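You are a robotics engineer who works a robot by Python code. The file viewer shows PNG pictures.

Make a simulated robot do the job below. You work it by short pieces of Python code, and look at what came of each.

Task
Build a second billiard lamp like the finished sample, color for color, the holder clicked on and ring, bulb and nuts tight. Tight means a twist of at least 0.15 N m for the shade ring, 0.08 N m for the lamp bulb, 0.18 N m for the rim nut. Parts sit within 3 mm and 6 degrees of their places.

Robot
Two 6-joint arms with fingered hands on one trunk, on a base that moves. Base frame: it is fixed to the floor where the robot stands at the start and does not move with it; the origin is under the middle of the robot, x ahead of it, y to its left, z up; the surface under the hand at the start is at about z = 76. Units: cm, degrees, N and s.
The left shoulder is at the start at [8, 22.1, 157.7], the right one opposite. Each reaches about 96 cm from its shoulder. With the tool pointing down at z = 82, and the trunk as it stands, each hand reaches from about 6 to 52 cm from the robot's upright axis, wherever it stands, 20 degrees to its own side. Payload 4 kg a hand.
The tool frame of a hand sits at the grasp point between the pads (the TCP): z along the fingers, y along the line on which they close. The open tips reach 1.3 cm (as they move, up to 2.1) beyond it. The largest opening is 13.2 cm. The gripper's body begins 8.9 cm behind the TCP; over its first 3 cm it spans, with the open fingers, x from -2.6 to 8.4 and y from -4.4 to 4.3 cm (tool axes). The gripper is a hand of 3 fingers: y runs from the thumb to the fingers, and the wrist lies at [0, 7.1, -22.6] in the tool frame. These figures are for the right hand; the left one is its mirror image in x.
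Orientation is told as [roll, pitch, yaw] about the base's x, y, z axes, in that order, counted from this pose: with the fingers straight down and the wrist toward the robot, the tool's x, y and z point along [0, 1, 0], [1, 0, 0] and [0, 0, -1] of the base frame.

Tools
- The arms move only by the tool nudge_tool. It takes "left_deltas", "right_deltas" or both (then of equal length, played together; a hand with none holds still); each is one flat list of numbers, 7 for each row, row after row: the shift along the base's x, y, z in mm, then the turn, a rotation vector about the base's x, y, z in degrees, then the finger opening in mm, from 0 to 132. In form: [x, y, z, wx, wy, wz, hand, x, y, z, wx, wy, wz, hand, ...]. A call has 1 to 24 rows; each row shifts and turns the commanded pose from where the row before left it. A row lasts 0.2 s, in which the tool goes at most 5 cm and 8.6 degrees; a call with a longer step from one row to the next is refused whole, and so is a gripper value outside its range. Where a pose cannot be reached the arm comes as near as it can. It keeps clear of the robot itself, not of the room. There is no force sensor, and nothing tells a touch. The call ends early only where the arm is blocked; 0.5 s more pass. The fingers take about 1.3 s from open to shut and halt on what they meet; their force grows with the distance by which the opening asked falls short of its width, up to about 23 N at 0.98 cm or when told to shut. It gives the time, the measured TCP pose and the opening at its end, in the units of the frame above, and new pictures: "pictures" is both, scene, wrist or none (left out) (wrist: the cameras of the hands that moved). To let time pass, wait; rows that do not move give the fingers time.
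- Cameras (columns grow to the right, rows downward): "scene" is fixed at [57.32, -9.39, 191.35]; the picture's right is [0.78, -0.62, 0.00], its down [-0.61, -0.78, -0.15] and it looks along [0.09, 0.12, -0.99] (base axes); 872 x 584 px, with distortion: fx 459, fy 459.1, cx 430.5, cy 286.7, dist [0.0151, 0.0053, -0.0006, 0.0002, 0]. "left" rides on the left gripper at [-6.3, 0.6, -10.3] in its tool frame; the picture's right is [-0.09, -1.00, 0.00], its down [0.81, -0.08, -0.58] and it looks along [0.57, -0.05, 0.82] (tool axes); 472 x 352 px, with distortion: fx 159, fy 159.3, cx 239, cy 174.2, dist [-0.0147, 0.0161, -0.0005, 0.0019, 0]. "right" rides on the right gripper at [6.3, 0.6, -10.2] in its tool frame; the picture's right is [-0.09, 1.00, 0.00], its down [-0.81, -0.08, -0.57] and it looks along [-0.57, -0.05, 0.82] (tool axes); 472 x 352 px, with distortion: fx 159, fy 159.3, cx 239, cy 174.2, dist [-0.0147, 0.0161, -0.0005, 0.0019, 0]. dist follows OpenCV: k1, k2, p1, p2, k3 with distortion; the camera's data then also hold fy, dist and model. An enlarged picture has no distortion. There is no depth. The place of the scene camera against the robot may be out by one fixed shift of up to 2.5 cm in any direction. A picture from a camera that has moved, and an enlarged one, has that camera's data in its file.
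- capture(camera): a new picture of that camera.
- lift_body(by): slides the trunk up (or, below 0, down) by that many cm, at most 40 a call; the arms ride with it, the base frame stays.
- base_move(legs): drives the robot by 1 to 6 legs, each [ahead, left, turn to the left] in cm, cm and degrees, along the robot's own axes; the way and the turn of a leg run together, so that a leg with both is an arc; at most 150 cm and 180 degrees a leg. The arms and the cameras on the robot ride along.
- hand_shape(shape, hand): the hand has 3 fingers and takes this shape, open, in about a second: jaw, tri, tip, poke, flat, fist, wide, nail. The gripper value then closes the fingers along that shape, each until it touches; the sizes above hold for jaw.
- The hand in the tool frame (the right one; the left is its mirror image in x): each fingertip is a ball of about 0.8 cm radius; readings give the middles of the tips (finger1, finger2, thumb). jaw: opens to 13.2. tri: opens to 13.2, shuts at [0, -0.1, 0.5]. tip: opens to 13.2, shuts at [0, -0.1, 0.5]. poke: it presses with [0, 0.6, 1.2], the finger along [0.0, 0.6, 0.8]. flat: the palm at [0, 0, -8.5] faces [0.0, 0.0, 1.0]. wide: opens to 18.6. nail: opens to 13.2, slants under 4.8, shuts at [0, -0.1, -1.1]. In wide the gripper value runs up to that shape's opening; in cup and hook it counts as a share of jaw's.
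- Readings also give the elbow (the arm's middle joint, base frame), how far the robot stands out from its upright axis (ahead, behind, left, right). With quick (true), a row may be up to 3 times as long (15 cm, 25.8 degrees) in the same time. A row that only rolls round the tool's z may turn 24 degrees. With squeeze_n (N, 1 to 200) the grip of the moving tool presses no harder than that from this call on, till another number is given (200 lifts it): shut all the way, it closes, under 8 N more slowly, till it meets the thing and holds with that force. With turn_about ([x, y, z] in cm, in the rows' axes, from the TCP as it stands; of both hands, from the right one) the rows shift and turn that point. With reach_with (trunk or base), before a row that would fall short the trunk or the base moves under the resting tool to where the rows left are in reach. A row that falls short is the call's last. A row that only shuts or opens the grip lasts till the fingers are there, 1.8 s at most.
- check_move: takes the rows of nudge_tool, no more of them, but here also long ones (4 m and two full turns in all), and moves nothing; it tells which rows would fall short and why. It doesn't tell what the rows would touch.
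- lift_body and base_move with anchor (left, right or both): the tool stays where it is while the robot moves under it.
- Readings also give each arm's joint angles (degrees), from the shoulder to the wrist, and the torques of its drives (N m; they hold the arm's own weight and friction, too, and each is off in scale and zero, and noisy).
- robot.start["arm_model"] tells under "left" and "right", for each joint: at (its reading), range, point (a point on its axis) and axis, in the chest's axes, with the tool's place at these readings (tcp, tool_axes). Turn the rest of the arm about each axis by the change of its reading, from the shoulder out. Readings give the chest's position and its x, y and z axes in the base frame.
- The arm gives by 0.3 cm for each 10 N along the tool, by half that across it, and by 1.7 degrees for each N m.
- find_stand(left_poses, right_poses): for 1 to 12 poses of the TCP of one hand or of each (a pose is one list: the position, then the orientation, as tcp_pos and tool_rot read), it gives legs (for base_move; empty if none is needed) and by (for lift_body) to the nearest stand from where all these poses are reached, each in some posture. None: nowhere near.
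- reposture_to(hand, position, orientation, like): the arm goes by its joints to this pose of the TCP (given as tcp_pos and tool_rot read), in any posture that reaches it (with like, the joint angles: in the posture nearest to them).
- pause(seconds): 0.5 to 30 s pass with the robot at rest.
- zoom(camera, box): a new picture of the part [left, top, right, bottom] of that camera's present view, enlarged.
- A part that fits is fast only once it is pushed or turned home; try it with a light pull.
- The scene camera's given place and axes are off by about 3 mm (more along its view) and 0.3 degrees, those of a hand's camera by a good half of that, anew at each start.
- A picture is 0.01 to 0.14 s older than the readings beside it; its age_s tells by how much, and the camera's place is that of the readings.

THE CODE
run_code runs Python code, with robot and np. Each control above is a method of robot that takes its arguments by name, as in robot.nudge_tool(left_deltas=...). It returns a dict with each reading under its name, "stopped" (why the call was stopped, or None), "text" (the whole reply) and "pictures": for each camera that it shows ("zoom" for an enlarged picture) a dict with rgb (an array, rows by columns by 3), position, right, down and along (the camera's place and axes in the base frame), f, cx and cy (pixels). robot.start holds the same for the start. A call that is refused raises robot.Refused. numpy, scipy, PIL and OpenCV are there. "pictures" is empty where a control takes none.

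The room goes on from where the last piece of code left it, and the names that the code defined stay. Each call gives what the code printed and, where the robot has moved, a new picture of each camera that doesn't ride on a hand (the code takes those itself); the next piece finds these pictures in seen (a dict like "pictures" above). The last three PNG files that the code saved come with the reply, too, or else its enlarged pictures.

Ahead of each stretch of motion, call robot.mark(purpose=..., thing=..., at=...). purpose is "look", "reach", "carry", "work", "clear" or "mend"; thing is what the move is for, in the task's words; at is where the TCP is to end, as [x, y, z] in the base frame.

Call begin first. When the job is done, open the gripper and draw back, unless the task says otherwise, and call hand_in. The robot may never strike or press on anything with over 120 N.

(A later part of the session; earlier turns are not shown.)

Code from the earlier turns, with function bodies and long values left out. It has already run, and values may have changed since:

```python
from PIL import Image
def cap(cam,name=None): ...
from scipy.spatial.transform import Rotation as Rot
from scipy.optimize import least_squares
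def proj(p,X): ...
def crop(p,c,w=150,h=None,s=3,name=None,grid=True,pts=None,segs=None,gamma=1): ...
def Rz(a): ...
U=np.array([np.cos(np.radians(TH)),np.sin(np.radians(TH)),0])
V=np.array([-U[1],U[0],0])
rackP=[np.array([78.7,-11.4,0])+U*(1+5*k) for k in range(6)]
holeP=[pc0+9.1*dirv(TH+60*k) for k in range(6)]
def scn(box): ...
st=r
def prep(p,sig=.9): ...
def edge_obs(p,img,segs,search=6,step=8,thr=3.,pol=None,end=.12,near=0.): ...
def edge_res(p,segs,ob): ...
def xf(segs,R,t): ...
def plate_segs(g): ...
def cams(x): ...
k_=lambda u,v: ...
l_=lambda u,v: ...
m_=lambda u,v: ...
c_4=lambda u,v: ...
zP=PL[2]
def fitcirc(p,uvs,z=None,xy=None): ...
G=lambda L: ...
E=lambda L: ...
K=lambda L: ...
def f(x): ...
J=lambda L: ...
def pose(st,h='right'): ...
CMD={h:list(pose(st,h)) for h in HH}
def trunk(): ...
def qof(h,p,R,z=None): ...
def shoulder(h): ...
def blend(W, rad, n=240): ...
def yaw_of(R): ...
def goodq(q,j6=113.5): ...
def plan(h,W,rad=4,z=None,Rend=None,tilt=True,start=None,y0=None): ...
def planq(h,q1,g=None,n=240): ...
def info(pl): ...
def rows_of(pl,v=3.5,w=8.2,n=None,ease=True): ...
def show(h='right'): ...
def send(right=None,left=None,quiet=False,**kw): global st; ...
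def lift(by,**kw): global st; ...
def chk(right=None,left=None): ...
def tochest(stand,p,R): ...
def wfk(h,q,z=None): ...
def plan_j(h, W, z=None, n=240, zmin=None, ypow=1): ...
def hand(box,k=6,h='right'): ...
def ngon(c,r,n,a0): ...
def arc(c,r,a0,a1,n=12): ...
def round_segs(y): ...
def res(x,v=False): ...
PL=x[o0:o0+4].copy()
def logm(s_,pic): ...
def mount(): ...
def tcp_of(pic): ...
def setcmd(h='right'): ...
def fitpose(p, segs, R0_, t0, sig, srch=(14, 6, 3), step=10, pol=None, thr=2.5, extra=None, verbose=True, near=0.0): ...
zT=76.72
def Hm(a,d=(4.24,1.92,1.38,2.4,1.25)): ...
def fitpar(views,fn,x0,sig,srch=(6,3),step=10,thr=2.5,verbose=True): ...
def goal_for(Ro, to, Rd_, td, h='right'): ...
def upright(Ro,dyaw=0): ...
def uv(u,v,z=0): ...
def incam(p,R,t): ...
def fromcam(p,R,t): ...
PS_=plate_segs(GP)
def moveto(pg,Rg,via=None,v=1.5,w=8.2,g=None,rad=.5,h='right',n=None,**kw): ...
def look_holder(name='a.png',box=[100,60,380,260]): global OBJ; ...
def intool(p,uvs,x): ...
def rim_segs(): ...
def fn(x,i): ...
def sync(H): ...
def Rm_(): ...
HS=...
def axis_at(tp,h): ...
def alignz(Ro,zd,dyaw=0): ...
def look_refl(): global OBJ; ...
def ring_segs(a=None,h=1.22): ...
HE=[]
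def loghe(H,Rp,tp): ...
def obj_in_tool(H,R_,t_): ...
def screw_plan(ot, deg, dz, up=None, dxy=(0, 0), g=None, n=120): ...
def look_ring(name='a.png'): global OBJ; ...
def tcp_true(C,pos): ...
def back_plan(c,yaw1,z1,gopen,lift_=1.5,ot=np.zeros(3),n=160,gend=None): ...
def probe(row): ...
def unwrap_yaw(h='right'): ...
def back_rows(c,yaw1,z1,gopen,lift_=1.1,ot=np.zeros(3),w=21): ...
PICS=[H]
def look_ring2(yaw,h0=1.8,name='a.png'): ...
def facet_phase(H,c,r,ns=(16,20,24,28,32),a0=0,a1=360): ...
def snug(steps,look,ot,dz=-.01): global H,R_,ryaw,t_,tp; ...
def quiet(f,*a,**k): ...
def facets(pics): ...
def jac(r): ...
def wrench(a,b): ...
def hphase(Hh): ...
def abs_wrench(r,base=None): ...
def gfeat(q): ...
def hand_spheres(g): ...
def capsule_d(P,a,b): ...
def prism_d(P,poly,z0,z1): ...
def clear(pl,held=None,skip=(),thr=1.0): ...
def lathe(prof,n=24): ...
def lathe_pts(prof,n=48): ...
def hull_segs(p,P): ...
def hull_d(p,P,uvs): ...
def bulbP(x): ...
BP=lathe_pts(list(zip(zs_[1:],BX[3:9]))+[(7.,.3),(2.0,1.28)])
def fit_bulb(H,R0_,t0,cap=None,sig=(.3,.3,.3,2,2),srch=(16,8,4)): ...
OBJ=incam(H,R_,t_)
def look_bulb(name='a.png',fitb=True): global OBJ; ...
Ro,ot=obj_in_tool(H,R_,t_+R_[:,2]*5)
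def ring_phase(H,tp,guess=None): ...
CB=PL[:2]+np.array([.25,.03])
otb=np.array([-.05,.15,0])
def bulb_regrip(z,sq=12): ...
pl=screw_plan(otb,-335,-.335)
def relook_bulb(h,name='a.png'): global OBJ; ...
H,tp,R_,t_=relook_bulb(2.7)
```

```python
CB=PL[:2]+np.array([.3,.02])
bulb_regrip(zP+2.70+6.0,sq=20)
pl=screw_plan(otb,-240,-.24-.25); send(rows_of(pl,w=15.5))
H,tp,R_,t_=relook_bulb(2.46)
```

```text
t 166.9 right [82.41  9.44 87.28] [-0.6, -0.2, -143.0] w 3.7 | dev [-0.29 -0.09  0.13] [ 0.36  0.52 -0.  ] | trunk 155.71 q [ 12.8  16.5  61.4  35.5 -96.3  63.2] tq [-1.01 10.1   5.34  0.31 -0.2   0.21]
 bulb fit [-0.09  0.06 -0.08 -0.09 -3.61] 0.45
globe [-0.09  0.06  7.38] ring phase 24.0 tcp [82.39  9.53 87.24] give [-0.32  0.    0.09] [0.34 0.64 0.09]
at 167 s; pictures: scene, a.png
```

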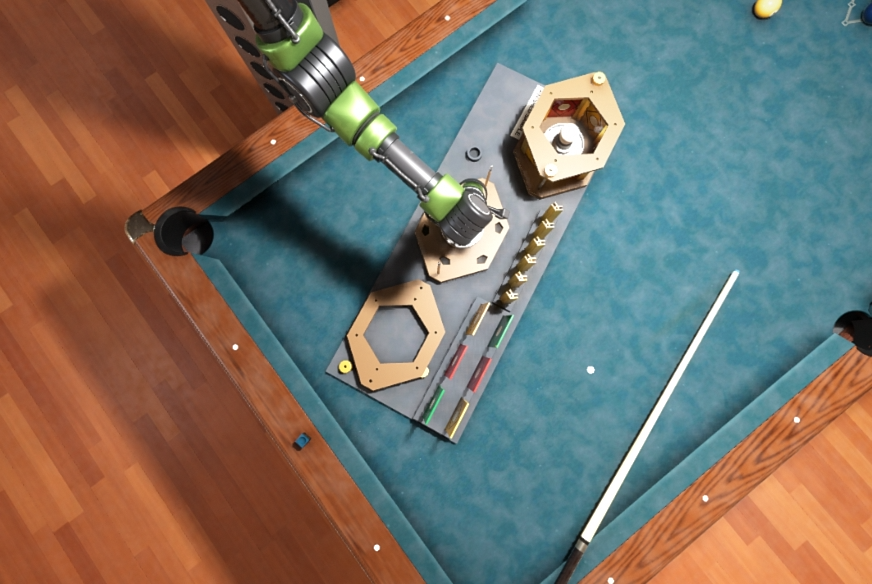

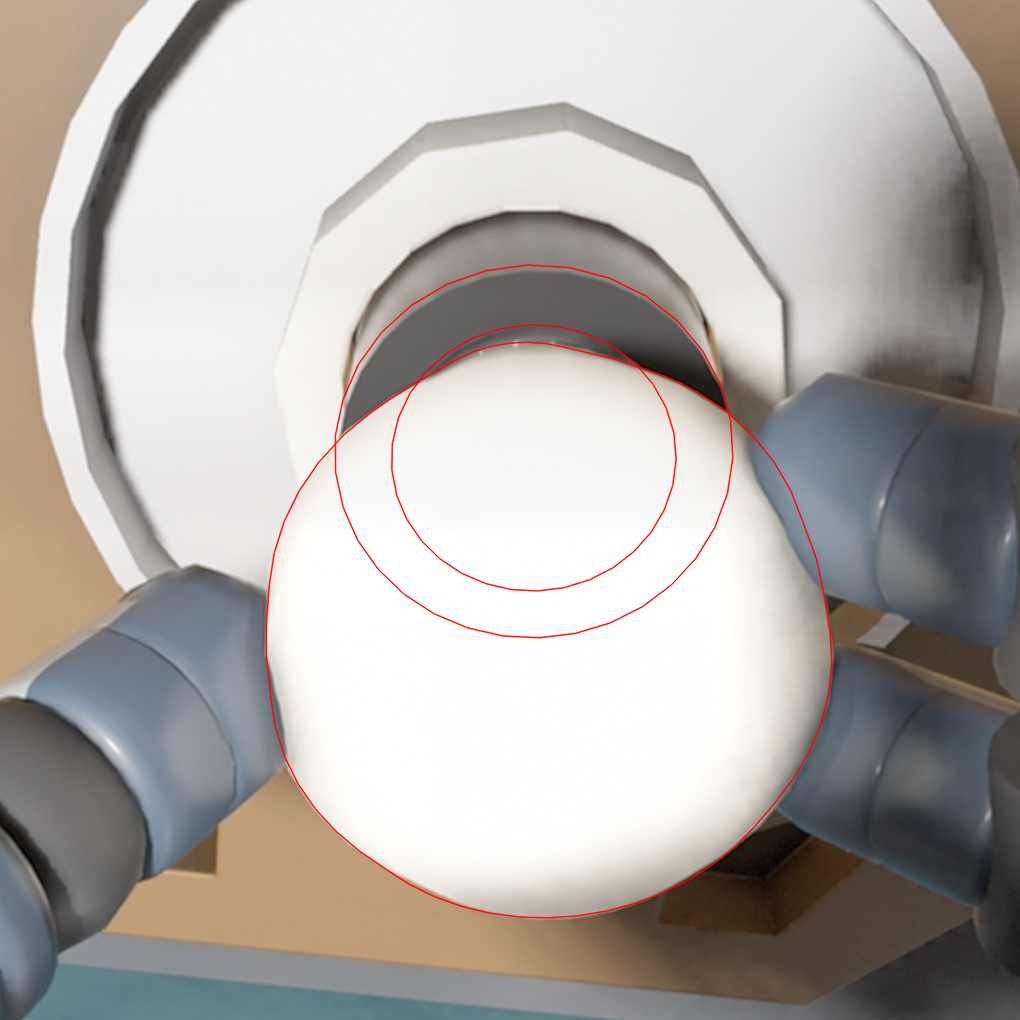

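```python
hb_=2.42
for step in(-47,-47):
    pl=screw_plan(otb,step,step/1000-.04); send(rows_of(pl,w=14,ease=False)); hb_+=step/1000
    H,tp,R_,t_=relook_bulb(hb_)
    if abs(ring_phase(H,tp)-25.5)>3.5: break
```

```text
t 168.3 right [82.36  9.3  87.25] [-0.2, -0.5, 169.8] w 3.7 | dev [-0.33 -0.1   0.18] [ 0.28  0.46 -0.2 ] | trunk 155.71 q [ 13.1   7.   74.2  39.3 -69.5 101.5] tq [-1.39  7.89  5.48  0.53 -0.14  0.07]
 bulb fit [ 0.01  0.08  0.01 -1.95 -0.45] 0.44
globe [0.01 0.08 7.38] ring phase 24.0 tcp [82.45  9.4  87.23] give [-0.24 -0.    0.17] [ 0.33  0.58 -0.17]
t 169.7 right [82.36  9.25 87.07] [-0.1, -0.2, 122.8] w 3.69 | dev [-0.23 -0.07  0.09] [ 0.22  0.02 -0.2 ] | trunk 155.7 q [  7.4   1.   81.2  14.3 -44.2 157.7] tq [-1.9   7.16  5.02  0.42 -0.02  0.16]
 bulb fit [ 0.06  0.04 -0.01 -2.69  0.19] 0.39
globe [0.06 0.04 7.32] ring phase 24.0 tcp [82.32  9.3  87.17] give [-0.27 -0.03  0.19] [ 0.23  0.11 -0.08]
at 170 s; pictures: scene, a.png
```

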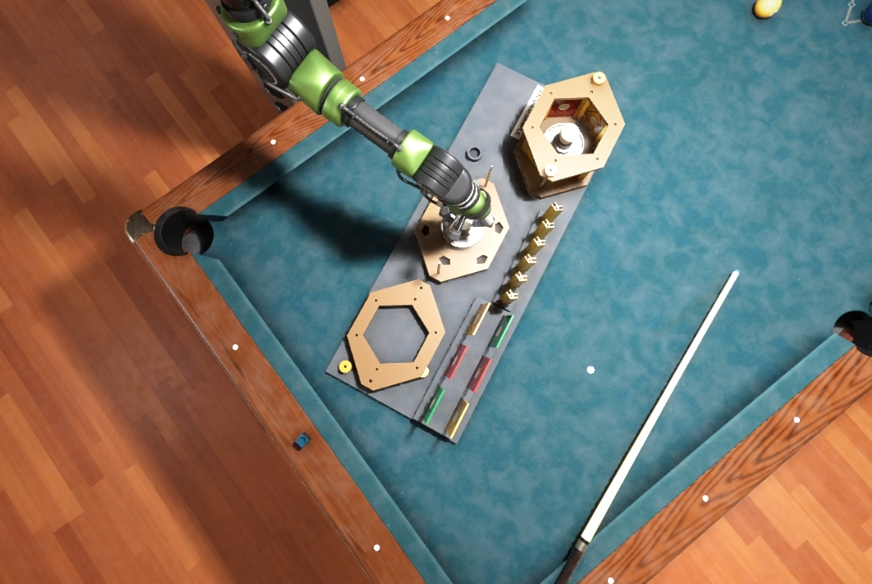

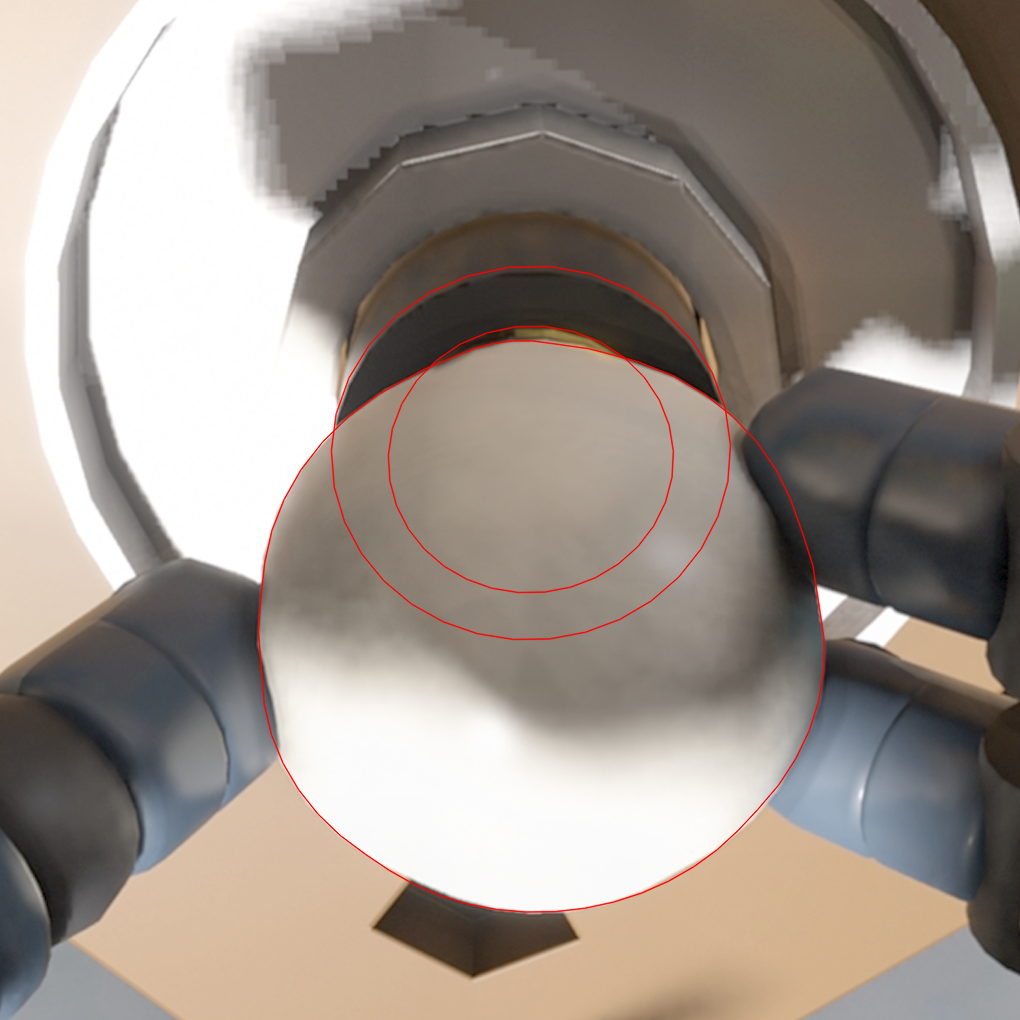

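```python
bulb_regrip(zP+2.34+6.0,sq=20)
first=True; ph0=24.5
for step in[-47,-23,-23,-23,-23,-23,-23,-23,-23,-23]:
    pl=screw_plan(otb,step,step/1000-(.3 if first else .005)); first=False
    rr=rows_of(pl,w=13,ease=False); send(rr); hb_+=step/1000
    H,tp,R_,t_=quiet(relook_bulb,hb_)
    C,pos,pr_,Rr_,pc_,Rc_=HE[-1]; gv=Rot.from_matrix(tcp_true(C,pos)[1]@Rc_.T).as_rotvec(degrees=True)[2]
    if abs(ring_phase(H,tp)-ph0)>4 or gv>.6: break
```

```text
t 177.2 right [82.23  9.32 87.09] [-0.3, -0.1, 49.8] w 3.68 | dev [-0.19 -0.07  0.15] [-0.12 -0.29 -0.2 ] | trunk 155.48 q [  -3.3    6.5   74.4  -39.6  -68.8 -100.8] tq [-1.96 10.83  6.79  0.14  0.21  0.24]
 bulb fit [ 0.12 -0.01  0.04 -0.1   2.67] 0.4
globe [ 0.12 -0.01  7.32] ring phase 24.0 tcp [82.19  9.32 87.05] give [-0.23 -0.07  0.11] [ 0.09 -0.44 -0.03]
t 178.2 right [82.38  9.37 87.06] [0.0, 0.3, 26.7] w 3.68 | dev [-0.02 -0.08  0.15] [-0.14  0.27 -0.3 ] | trunk 155.48 q [ -4.3  11.3  68.3 -40.5 -83.3 -81.3] tq [-2.6  11.68  5.99  0.6  -0.14  0.24]
 bulb fit [ 0.13 -0.01  0.03  0.34  2.79] 0.49
globe [ 0.13 -0.01  7.29] ring phase 24.0 tcp [82.24  9.42 87.03] give [-0.16 -0.03  0.12] [-0.03  0.16 -0.18]
t 179.0 right [82.36  9.42 87.06] [-0.2, 0.2, 3.9] w 3.68 | dev [-0.04 -0.1   0.18] [-0.21  0.19 -0.1 ] | trunk 155.73 q [ -3.4  15.9  62.  -36.2 -95.2 -63.4] tq [-0.81 13.05  6.16  0.09 -0.39  0.22]
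 bulb fit [ 0.11 -0.03  0.06  1.48  1.73] 0.37
globe [ 0.11 -0.03  7.3 ] ring phase 14.0 tcp [82.21  9.47 87.04] give [-0.19 -0.04  0.16] [-0.2   0.01  0.04]
at 179 s; pictures: scene, a.png
```

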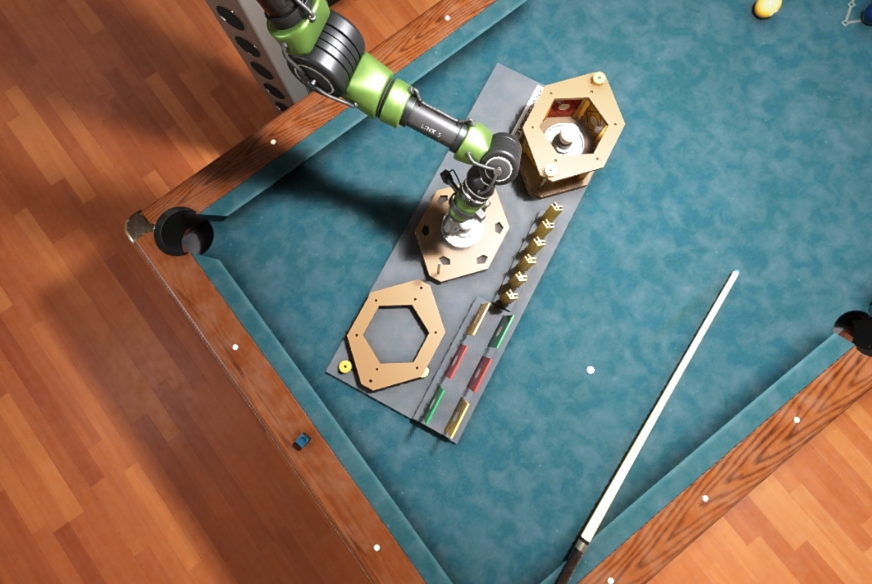

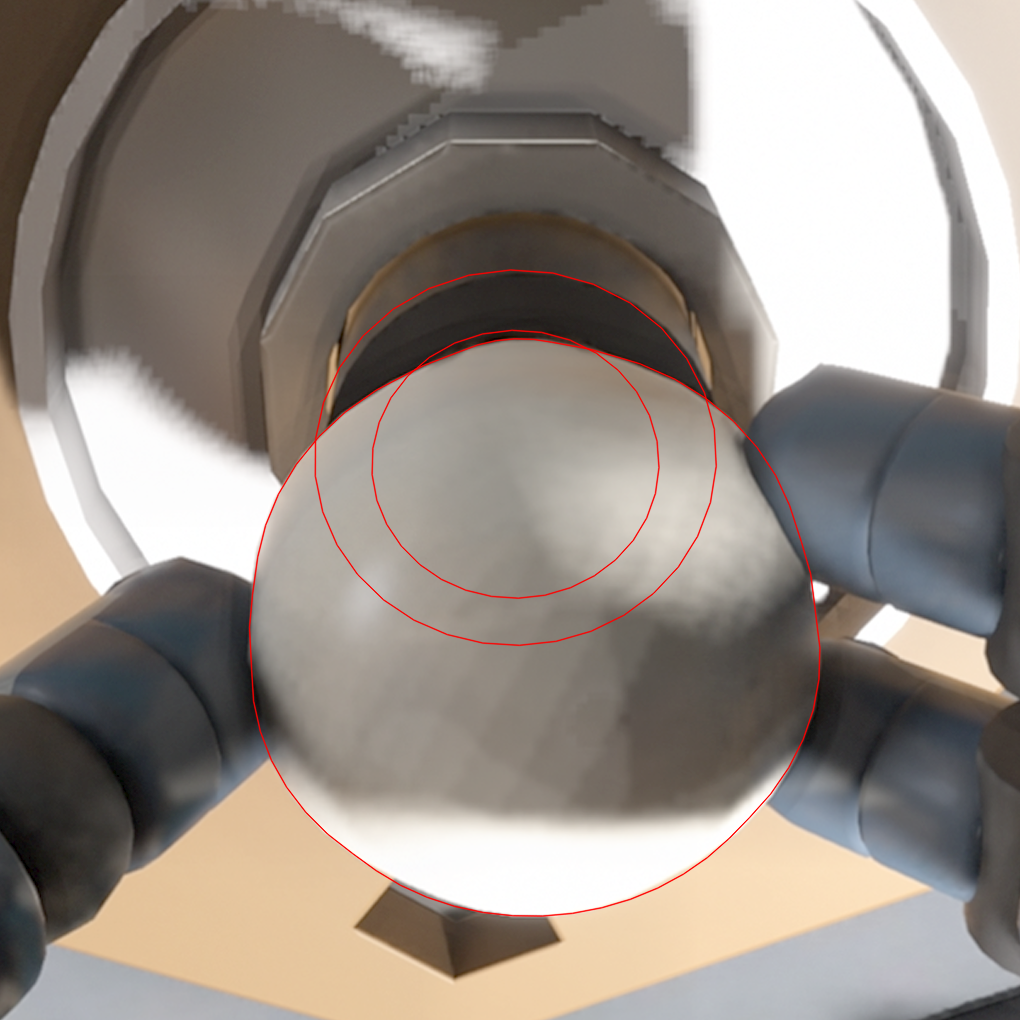

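```python
import inspect
p=cap('scene'); Image.fromarray(p['rgb']).resize((1744,1168),Image.BICUBIC).save('s.png')
h=cap('right'); Image.fromarray(h['rgb']).resize((1416,1056),Image.BICUBIC).save('h.png')
print(st['text'])
```

```text
clock: 179.0
left_tcp_pos: [165.89, 14.41, 135.58]
left_tool_rot: [-0.1, -67.6, -43.3]
left_width: 5.96
left_shape: jaw
left_fingertips: [[-1.17, 3.86, 0.48], [1.16, 3.82, 0.48], [0.02, -3.87, 0.39]]
left_joint angles: [22.0, 51.0, 0.0, 73.1, 0.1, -96.4, 0.0]
left_joint torques: [1.84, 22.27, 0.37, 6.45, -0.21, 0.66, 0.1]
left_elbow: [130.12, 48.46, 134.91]
right_tcp_pos: [82.36, 9.42, 87.06]
right_tool_rot: [-0.2, 0.2, 3.9]
right_width: 3.68
right_shape: jaw
right_fingertips: [[1.17, 2.6, 0.49], [-1.14, 2.57, 0.52], [-0.02, -2.44, 0.34]]
right_joint angles: [-3.4, 15.9, 0.0, 62.0, -36.2, -95.2, -63.4]
right_joint torques: [-0.81, 13.05, 0.13, 6.16, 0.09, -0.39, 0.22]
right_elbow: [73.76, 39.4, 120.63]
right joints allow a turn about the tool's z of: [250.0, -100.0]
trunk travel left (down, up): [-81.0, 3.0]
robot x, y, heading: [83.76, 67.87, -65.6]
stands out: [86.3, 29.0, 55.1, 32.6]
chest position: [84.18, 67.47, 155.73]
chest axes: [[0.4176, -0.9086, -0.0033], [0.9086, 0.4176, -0.0009], [0.0022, -0.0026, 1.0]]
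at 179 s; pictures: s.png, h.png
```

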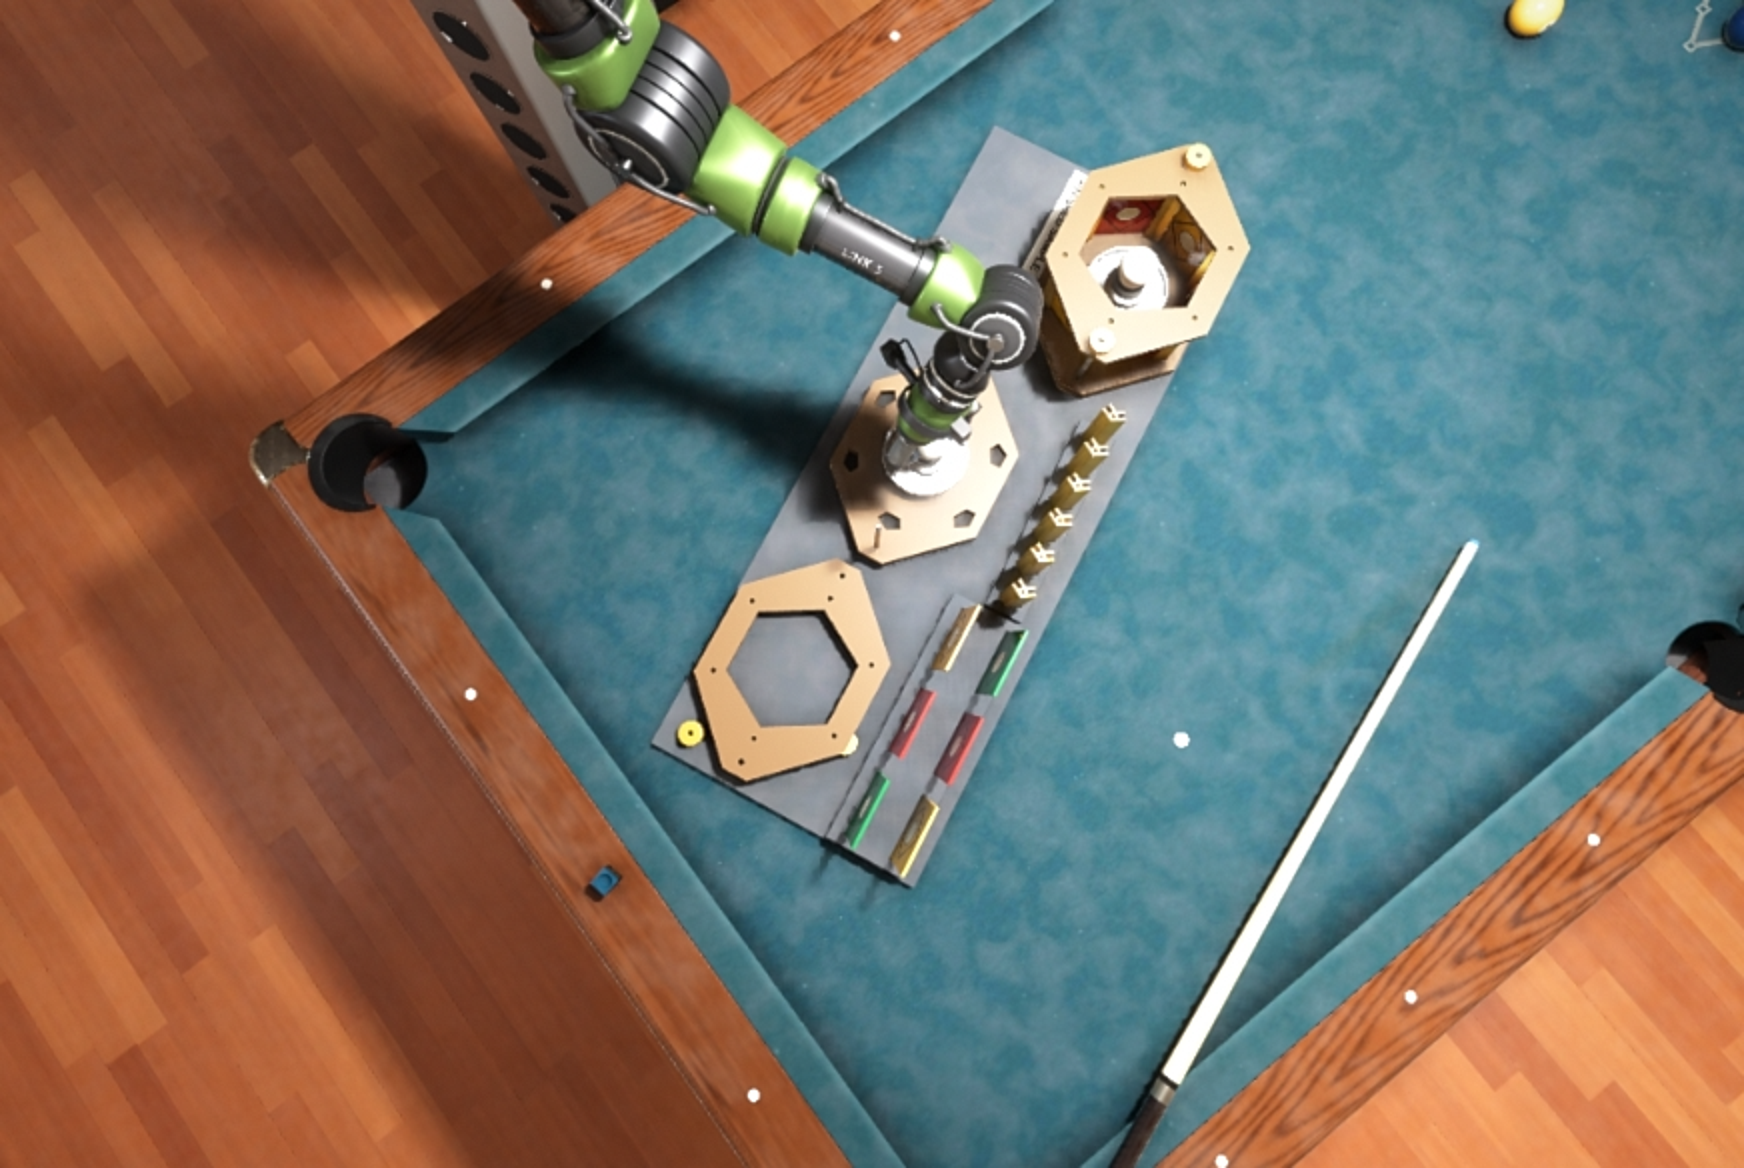

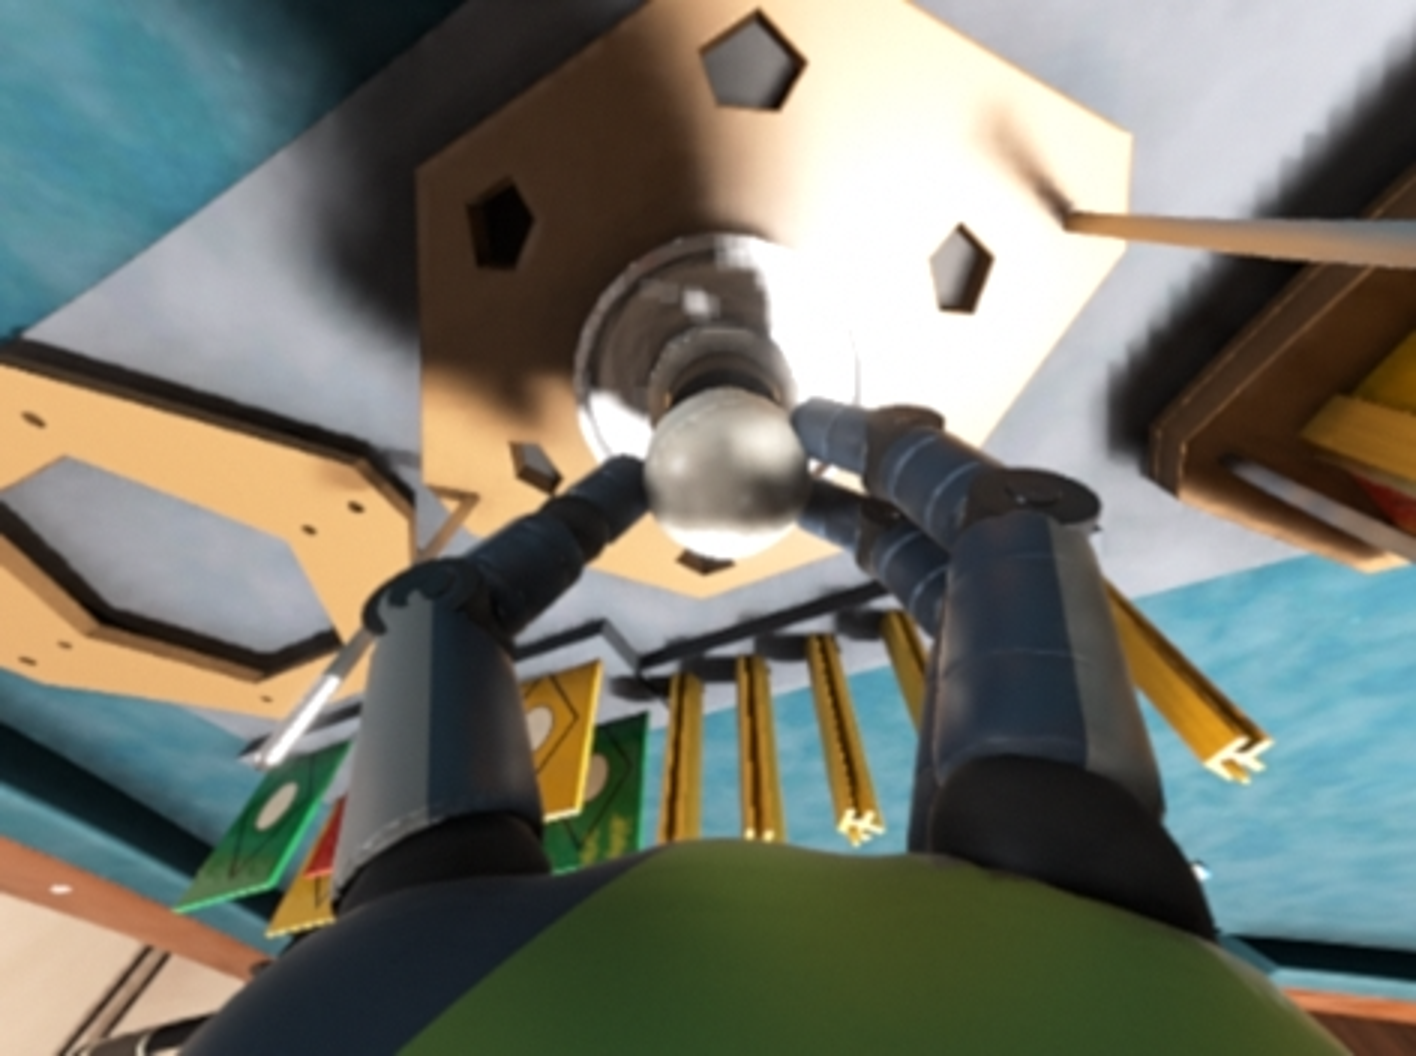

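```python
H,tp,R_,t_=relook_bulb(2.29,'a.png')
robot.mark(purpose='work',thing='lamp bulb',at=[float(x) for x in CMD['right'][0]+[0,0,-.22]])
r=rows_of(screw_plan(otb,-12,0),w=4.5,ease=False)
send(np.r_[[[0,0,-2.2,0,0,0,28]],r],squeeze_n=22)
H,tp,R_,t_=relook_bulb(2.29,'b.png')
```

```text
bulb fit [ 0.11 -0.02  0.01  1.46  1.56] 0.36
globe [ 0.11 -0.02  7.3 ] ring phase 14.0 tcp [82.21  9.48 87.04] give [-0.19 -0.04  0.16] [-0.2   0.01  0.03]
t 180.3 right [82.26  9.62 86.95] [-0.4, 0.0, -7.8] w 3.68 | dev [-0.15  0.07  0.29] [-0.4   0.05  0.2 ] | trunk 155.63 q [  -2.5   18.3   58.3  -32.3 -100.1  -53.8] tq [-2.24 11.22  4.98  0.82 -0.12  0.18]
 bulb fit [ 0.07 -0.03 -0.04  1.37  0.38] 0.47
globe [ 0.07 -0.03  7.25] ring phase 2.0 tcp [82.2   9.51 86.97] give [-0.21 -0.04  0.31] [-0.31 -0.24  0.24]
at 180 s; pictures: scene, a.png, b.png
```

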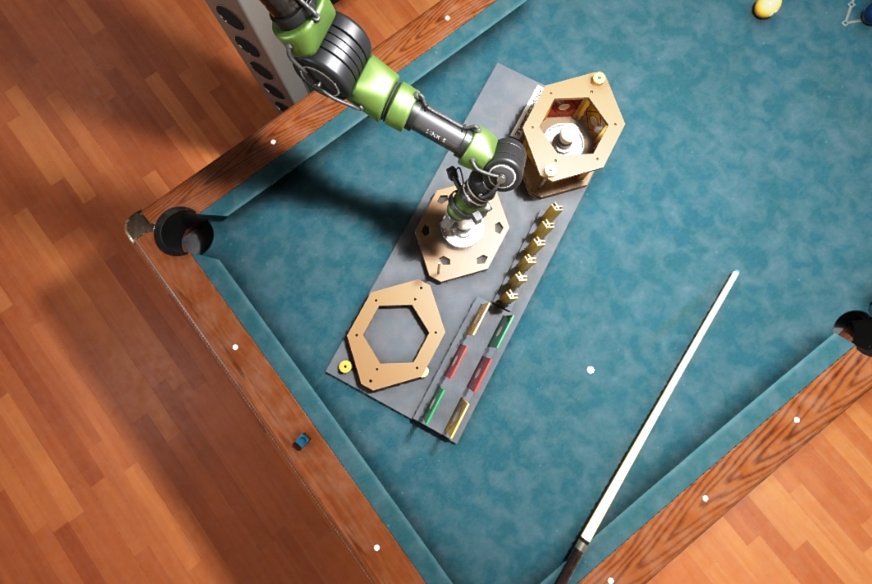

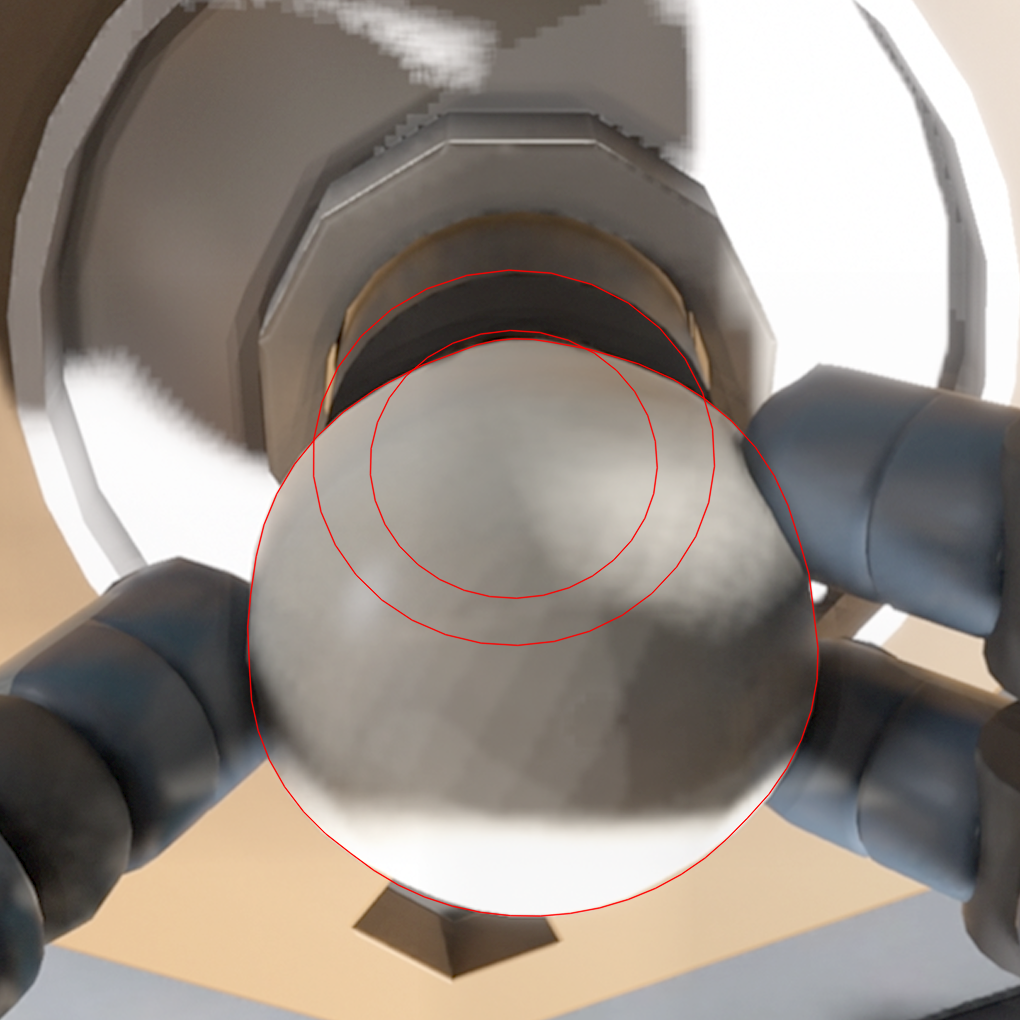

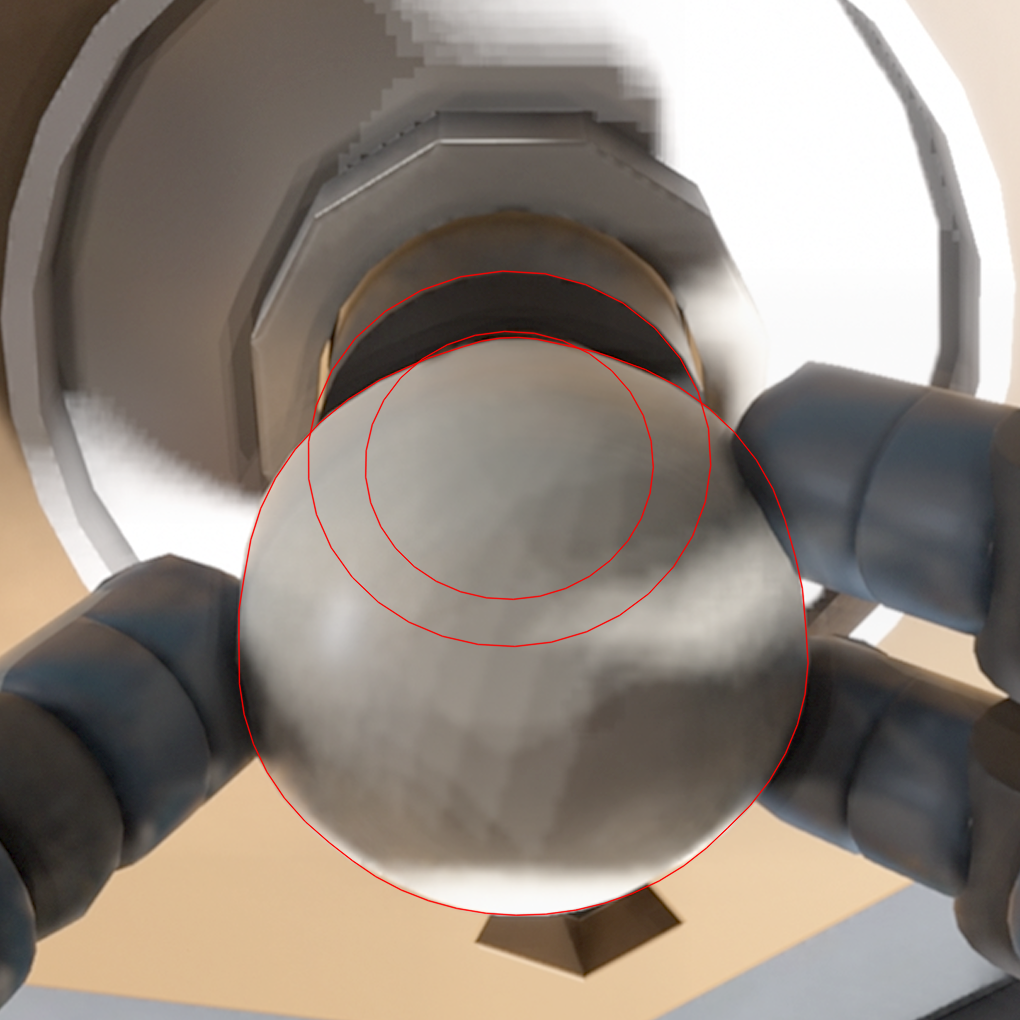

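```python
stA=st; HA=HE[-1]
robot.mark(purpose='clear',thing='lamp bulb',at=[float(x) for x in CMD['right'][0]+[0,0,.4]])
send([[0,0,2.,0,0,0,42],[0,0,2.,0,0,0,56]])
H,tp,R_,t_=relook_bulb(2.29,'b.png')
pA,RA=tcp_true(*HA[:2]); pB,RB=tcp_true(*HE[-1][:2])
print('spring-back',pB-pA,Rot.from_matrix(RB@RA.T).as_rotvec(degrees=True))
for e in HE[-12:]:
    p_,R2=tcp_true(*e[:2]); print(round(yaw_of(e[5]),1),p_-e[4],Rot.from_matrix(R2@e[5].T).as_rotvec(degrees=True))
```

```text
t 181.2 right [82.35  9.59 86.98] [-0.3, -0.1, -8.1] w 4.99 | dev [-0.06  0.04 -0.08] [-0.31 -0.06 -0.1 ] | trunk 155.59 q [  -2.5   18.3   58.5  -32.2 -100.5  -53.8] tq [-1.24 14.17  6.81  0.05 -0.47  0.07]
 bulb fit [ 0.06 -0.03 -0.04  1.35 -0.15] 0.43
globe [ 0.06 -0.03  7.25] ring phase 0.0 tcp [82.26  9.5  87.02] give [-0.15 -0.05 -0.04] [-0.12 -0.18 -0.02]
spring-back [ 0.07 -0.01  0.04] [ 0.19  0.06 -0.25]
97.3 [-0.29  0.01  0.17] [ 0.26 -0.02 -0.  ]
122.3 [-0.29 -0.02 -0.05] [ 0.19  0.06 -0.09]
122.0 [-0.34 -0.   -0.02] [0.09 0.07 0.03]
-143.0 [-0.32  0.    0.09] [0.34 0.64 0.09]
170.0 [-0.24 -0.    0.17] [ 0.33  0.58 -0.17]
123.0 [-0.27 -0.03  0.19] [ 0.23  0.11 -0.08]
50.0 [-0.23 -0.07  0.11] [ 0.09 -0.44 -0.03]
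27.0 [-0.16 -0.03  0.12] [-0.03  0.16 -0.18]
4.0 [-0.19 -0.04  0.16] [-0.2   0.01  0.04]
4.0 [-0.19 -0.04  0.16] [-0.2   0.01  0.03]
-8.0 [-0.21 -0.04  0.31] [-0.31 -0.24  0.24]
-8.0 [-0.15 -0.05 -0.04] [-0.12 -0.18 -0.02]
at 181 s; pictures: scene, b.png
```

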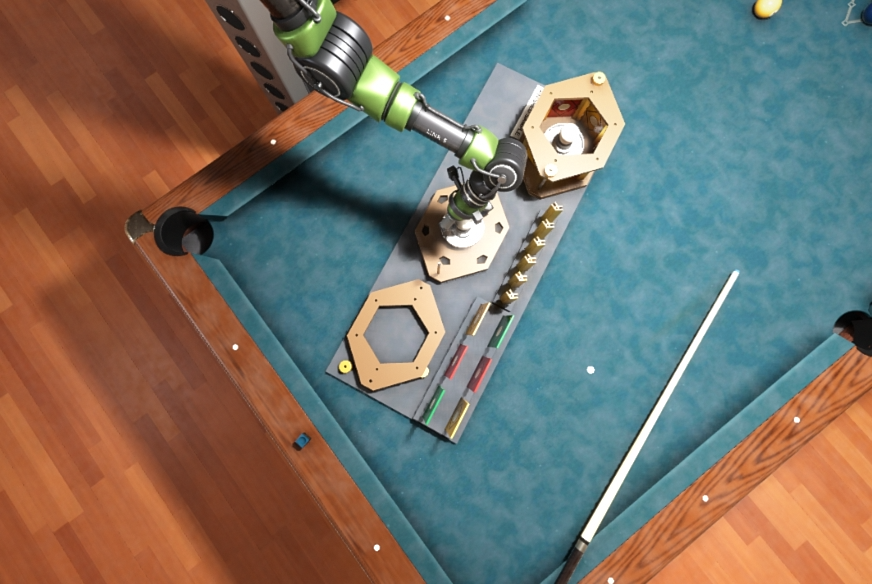

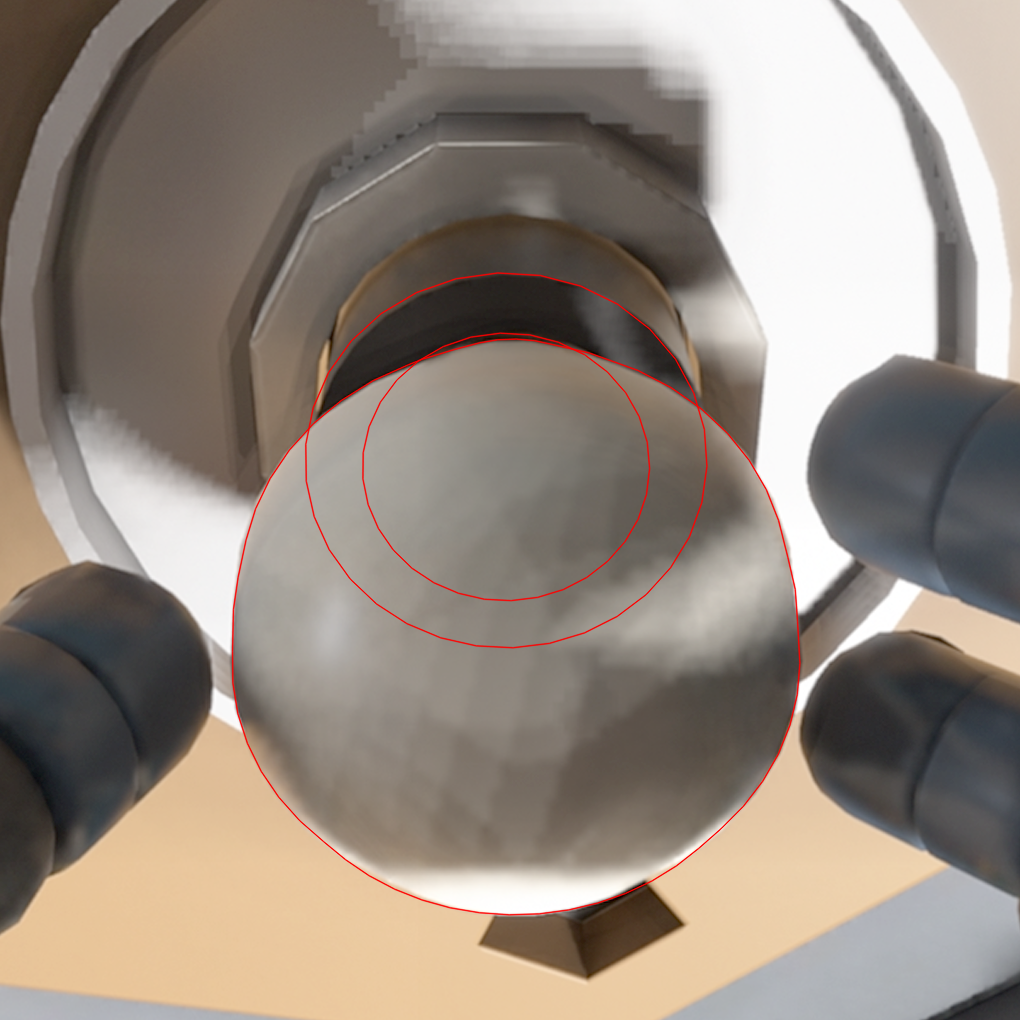

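```python
def post_prof(ow=(0.86,1.46),iw=(1.87,0.9),cc=1.33,sw=.6,sd=.8):
    o=np.array(ow);i=np.array(iw);e=(i-o);L=np.linalg.norm(e);e/=L;d=np.array([.5,.866])
    a=o+e*(L-sw)/2;b=o+e*(L+sw)/2
    half=[o,a,a-d*sd,b-d*sd,b,i]
    P=[np.array([0,0.])]+half+[np.array([cc,0])]+[q*[1,-1] for q in half[::-1]]
    P=np.array(P); return np.c_[1.0-P[:,0],P[:,1]]   # x toward the apex, origin 1.0 inward of it
PP=post_prof(); PLEN=11.42
def post_top(): 
    return [(np.r_[PP[i],PLEN],np.r_[PP[(i+1)%len(PP)],PLEN]) for i in range(len(PP))]
print(PP, rackP, holeP, U, V)
S=scn([495,190,585,312]); print(S['rgb'].shape)
RK=[]; sg=[]
for k in range(6):
    ap=np.array([78.54,-11.28,zT])+k*4.6*np.r_[U[:2],0]; t0=ap+np.r_[U[:2],0]*1.0
    R_,t_=fitpose(S,post_top(),Rz(203.55),t0,[.3,.3,.01,.01,.01,4],srch=(6,4,2),step=3)
    RK.append((R_,t_)); sg+=xf(post_top(),R_,t_); print(k,t_)
crop(S,proj(S,(RK[2][1]+RK[3][1])/2+[0,0,9]),220,300,s=2,name='a.png',segs=sg,grid=False)
```

```text
[[ 1.    0.  ]
 [ 0.14  1.46]
 [-0.1   1.33]
 [ 0.3   0.63]
 [-0.23  0.34]
 [-0.63  1.03]
 [-0.87  0.9 ]
 [-0.33  0.  ]
 [-0.87 -0.9 ]
 [-0.63 -1.03]
 [-0.23 -0.34]
 [ 0.3  -0.63]
 [-0.1  -1.33]
 [ 0.14 -1.46]] [array([ 79.62, -11.  ,   0.  ]), array([84.21, -9.02,  0.  ]), array([88.8 , -7.03,  0.  ]), array([93.38, -5.05,  0.  ]), array([97.97, -3.06,  0.  ]), array([102.56,  -1.07,   0.  ])] [array([90.58, 12.8 ,  0.  ]), array([83.28, 18.23,  0.  ]), array([74.92, 14.62,  0.  ]), array([73.88,  5.58,  0.  ]), array([81.18,  0.15,  0.  ]), array([89.54,  3.76,  0.  ])] [0.92 0.4  0.  ] [-0.4   0.92  0.  ]
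(583, 872, 3)
 fit [-0.02 -0.02  0.    0.    0.   -0.31] sd [0.01 0.02 0.01 0.01 0.01 0.91] n 54 med 0.31 inl 1.00
0 [ 79.47 -10.86  76.72]
 fit [-0.02 -0.03  0.    0.    0.   -0.46] sd [0.01 0.02 0.01 0.01 0.01 0.92] n 54 med 0.33 inl 1.00
1 [83.68 -9.02 76.72]
 fit [-0.02 -0.04  0.    0.    0.   -0.44] sd [0.01 0.02 0.01 0.01 0.01 0.92] n 54 med 0.40 inl 1.00
2 [87.9  -7.19 76.72]
 fit [-0.01 -0.05  0.    0.    0.   -0.25] sd [0.01 0.02 0.01 0.01 0.01 0.92] n 54 med 0.37 inl 1.00
3 [92.11 -5.36 76.72]
 fit [-0.01 -0.06  0.    0.    0.   -0.3 ] sd [0.01 0.02 0.01 0.01 0.01 0.95] n 53 med 0.42 inl 1.00
4 [96.33 -3.52 76.72]
 fit [ 0.   -0.06 -0.    0.   -0.   -0.14] sd [0.01 0.01 0.01 0.01 0.01 0.82] n 52 med 0.16 inl 1.00
5 [100.54  -1.69  76.72]
at 181 s; pictures: a.png
```

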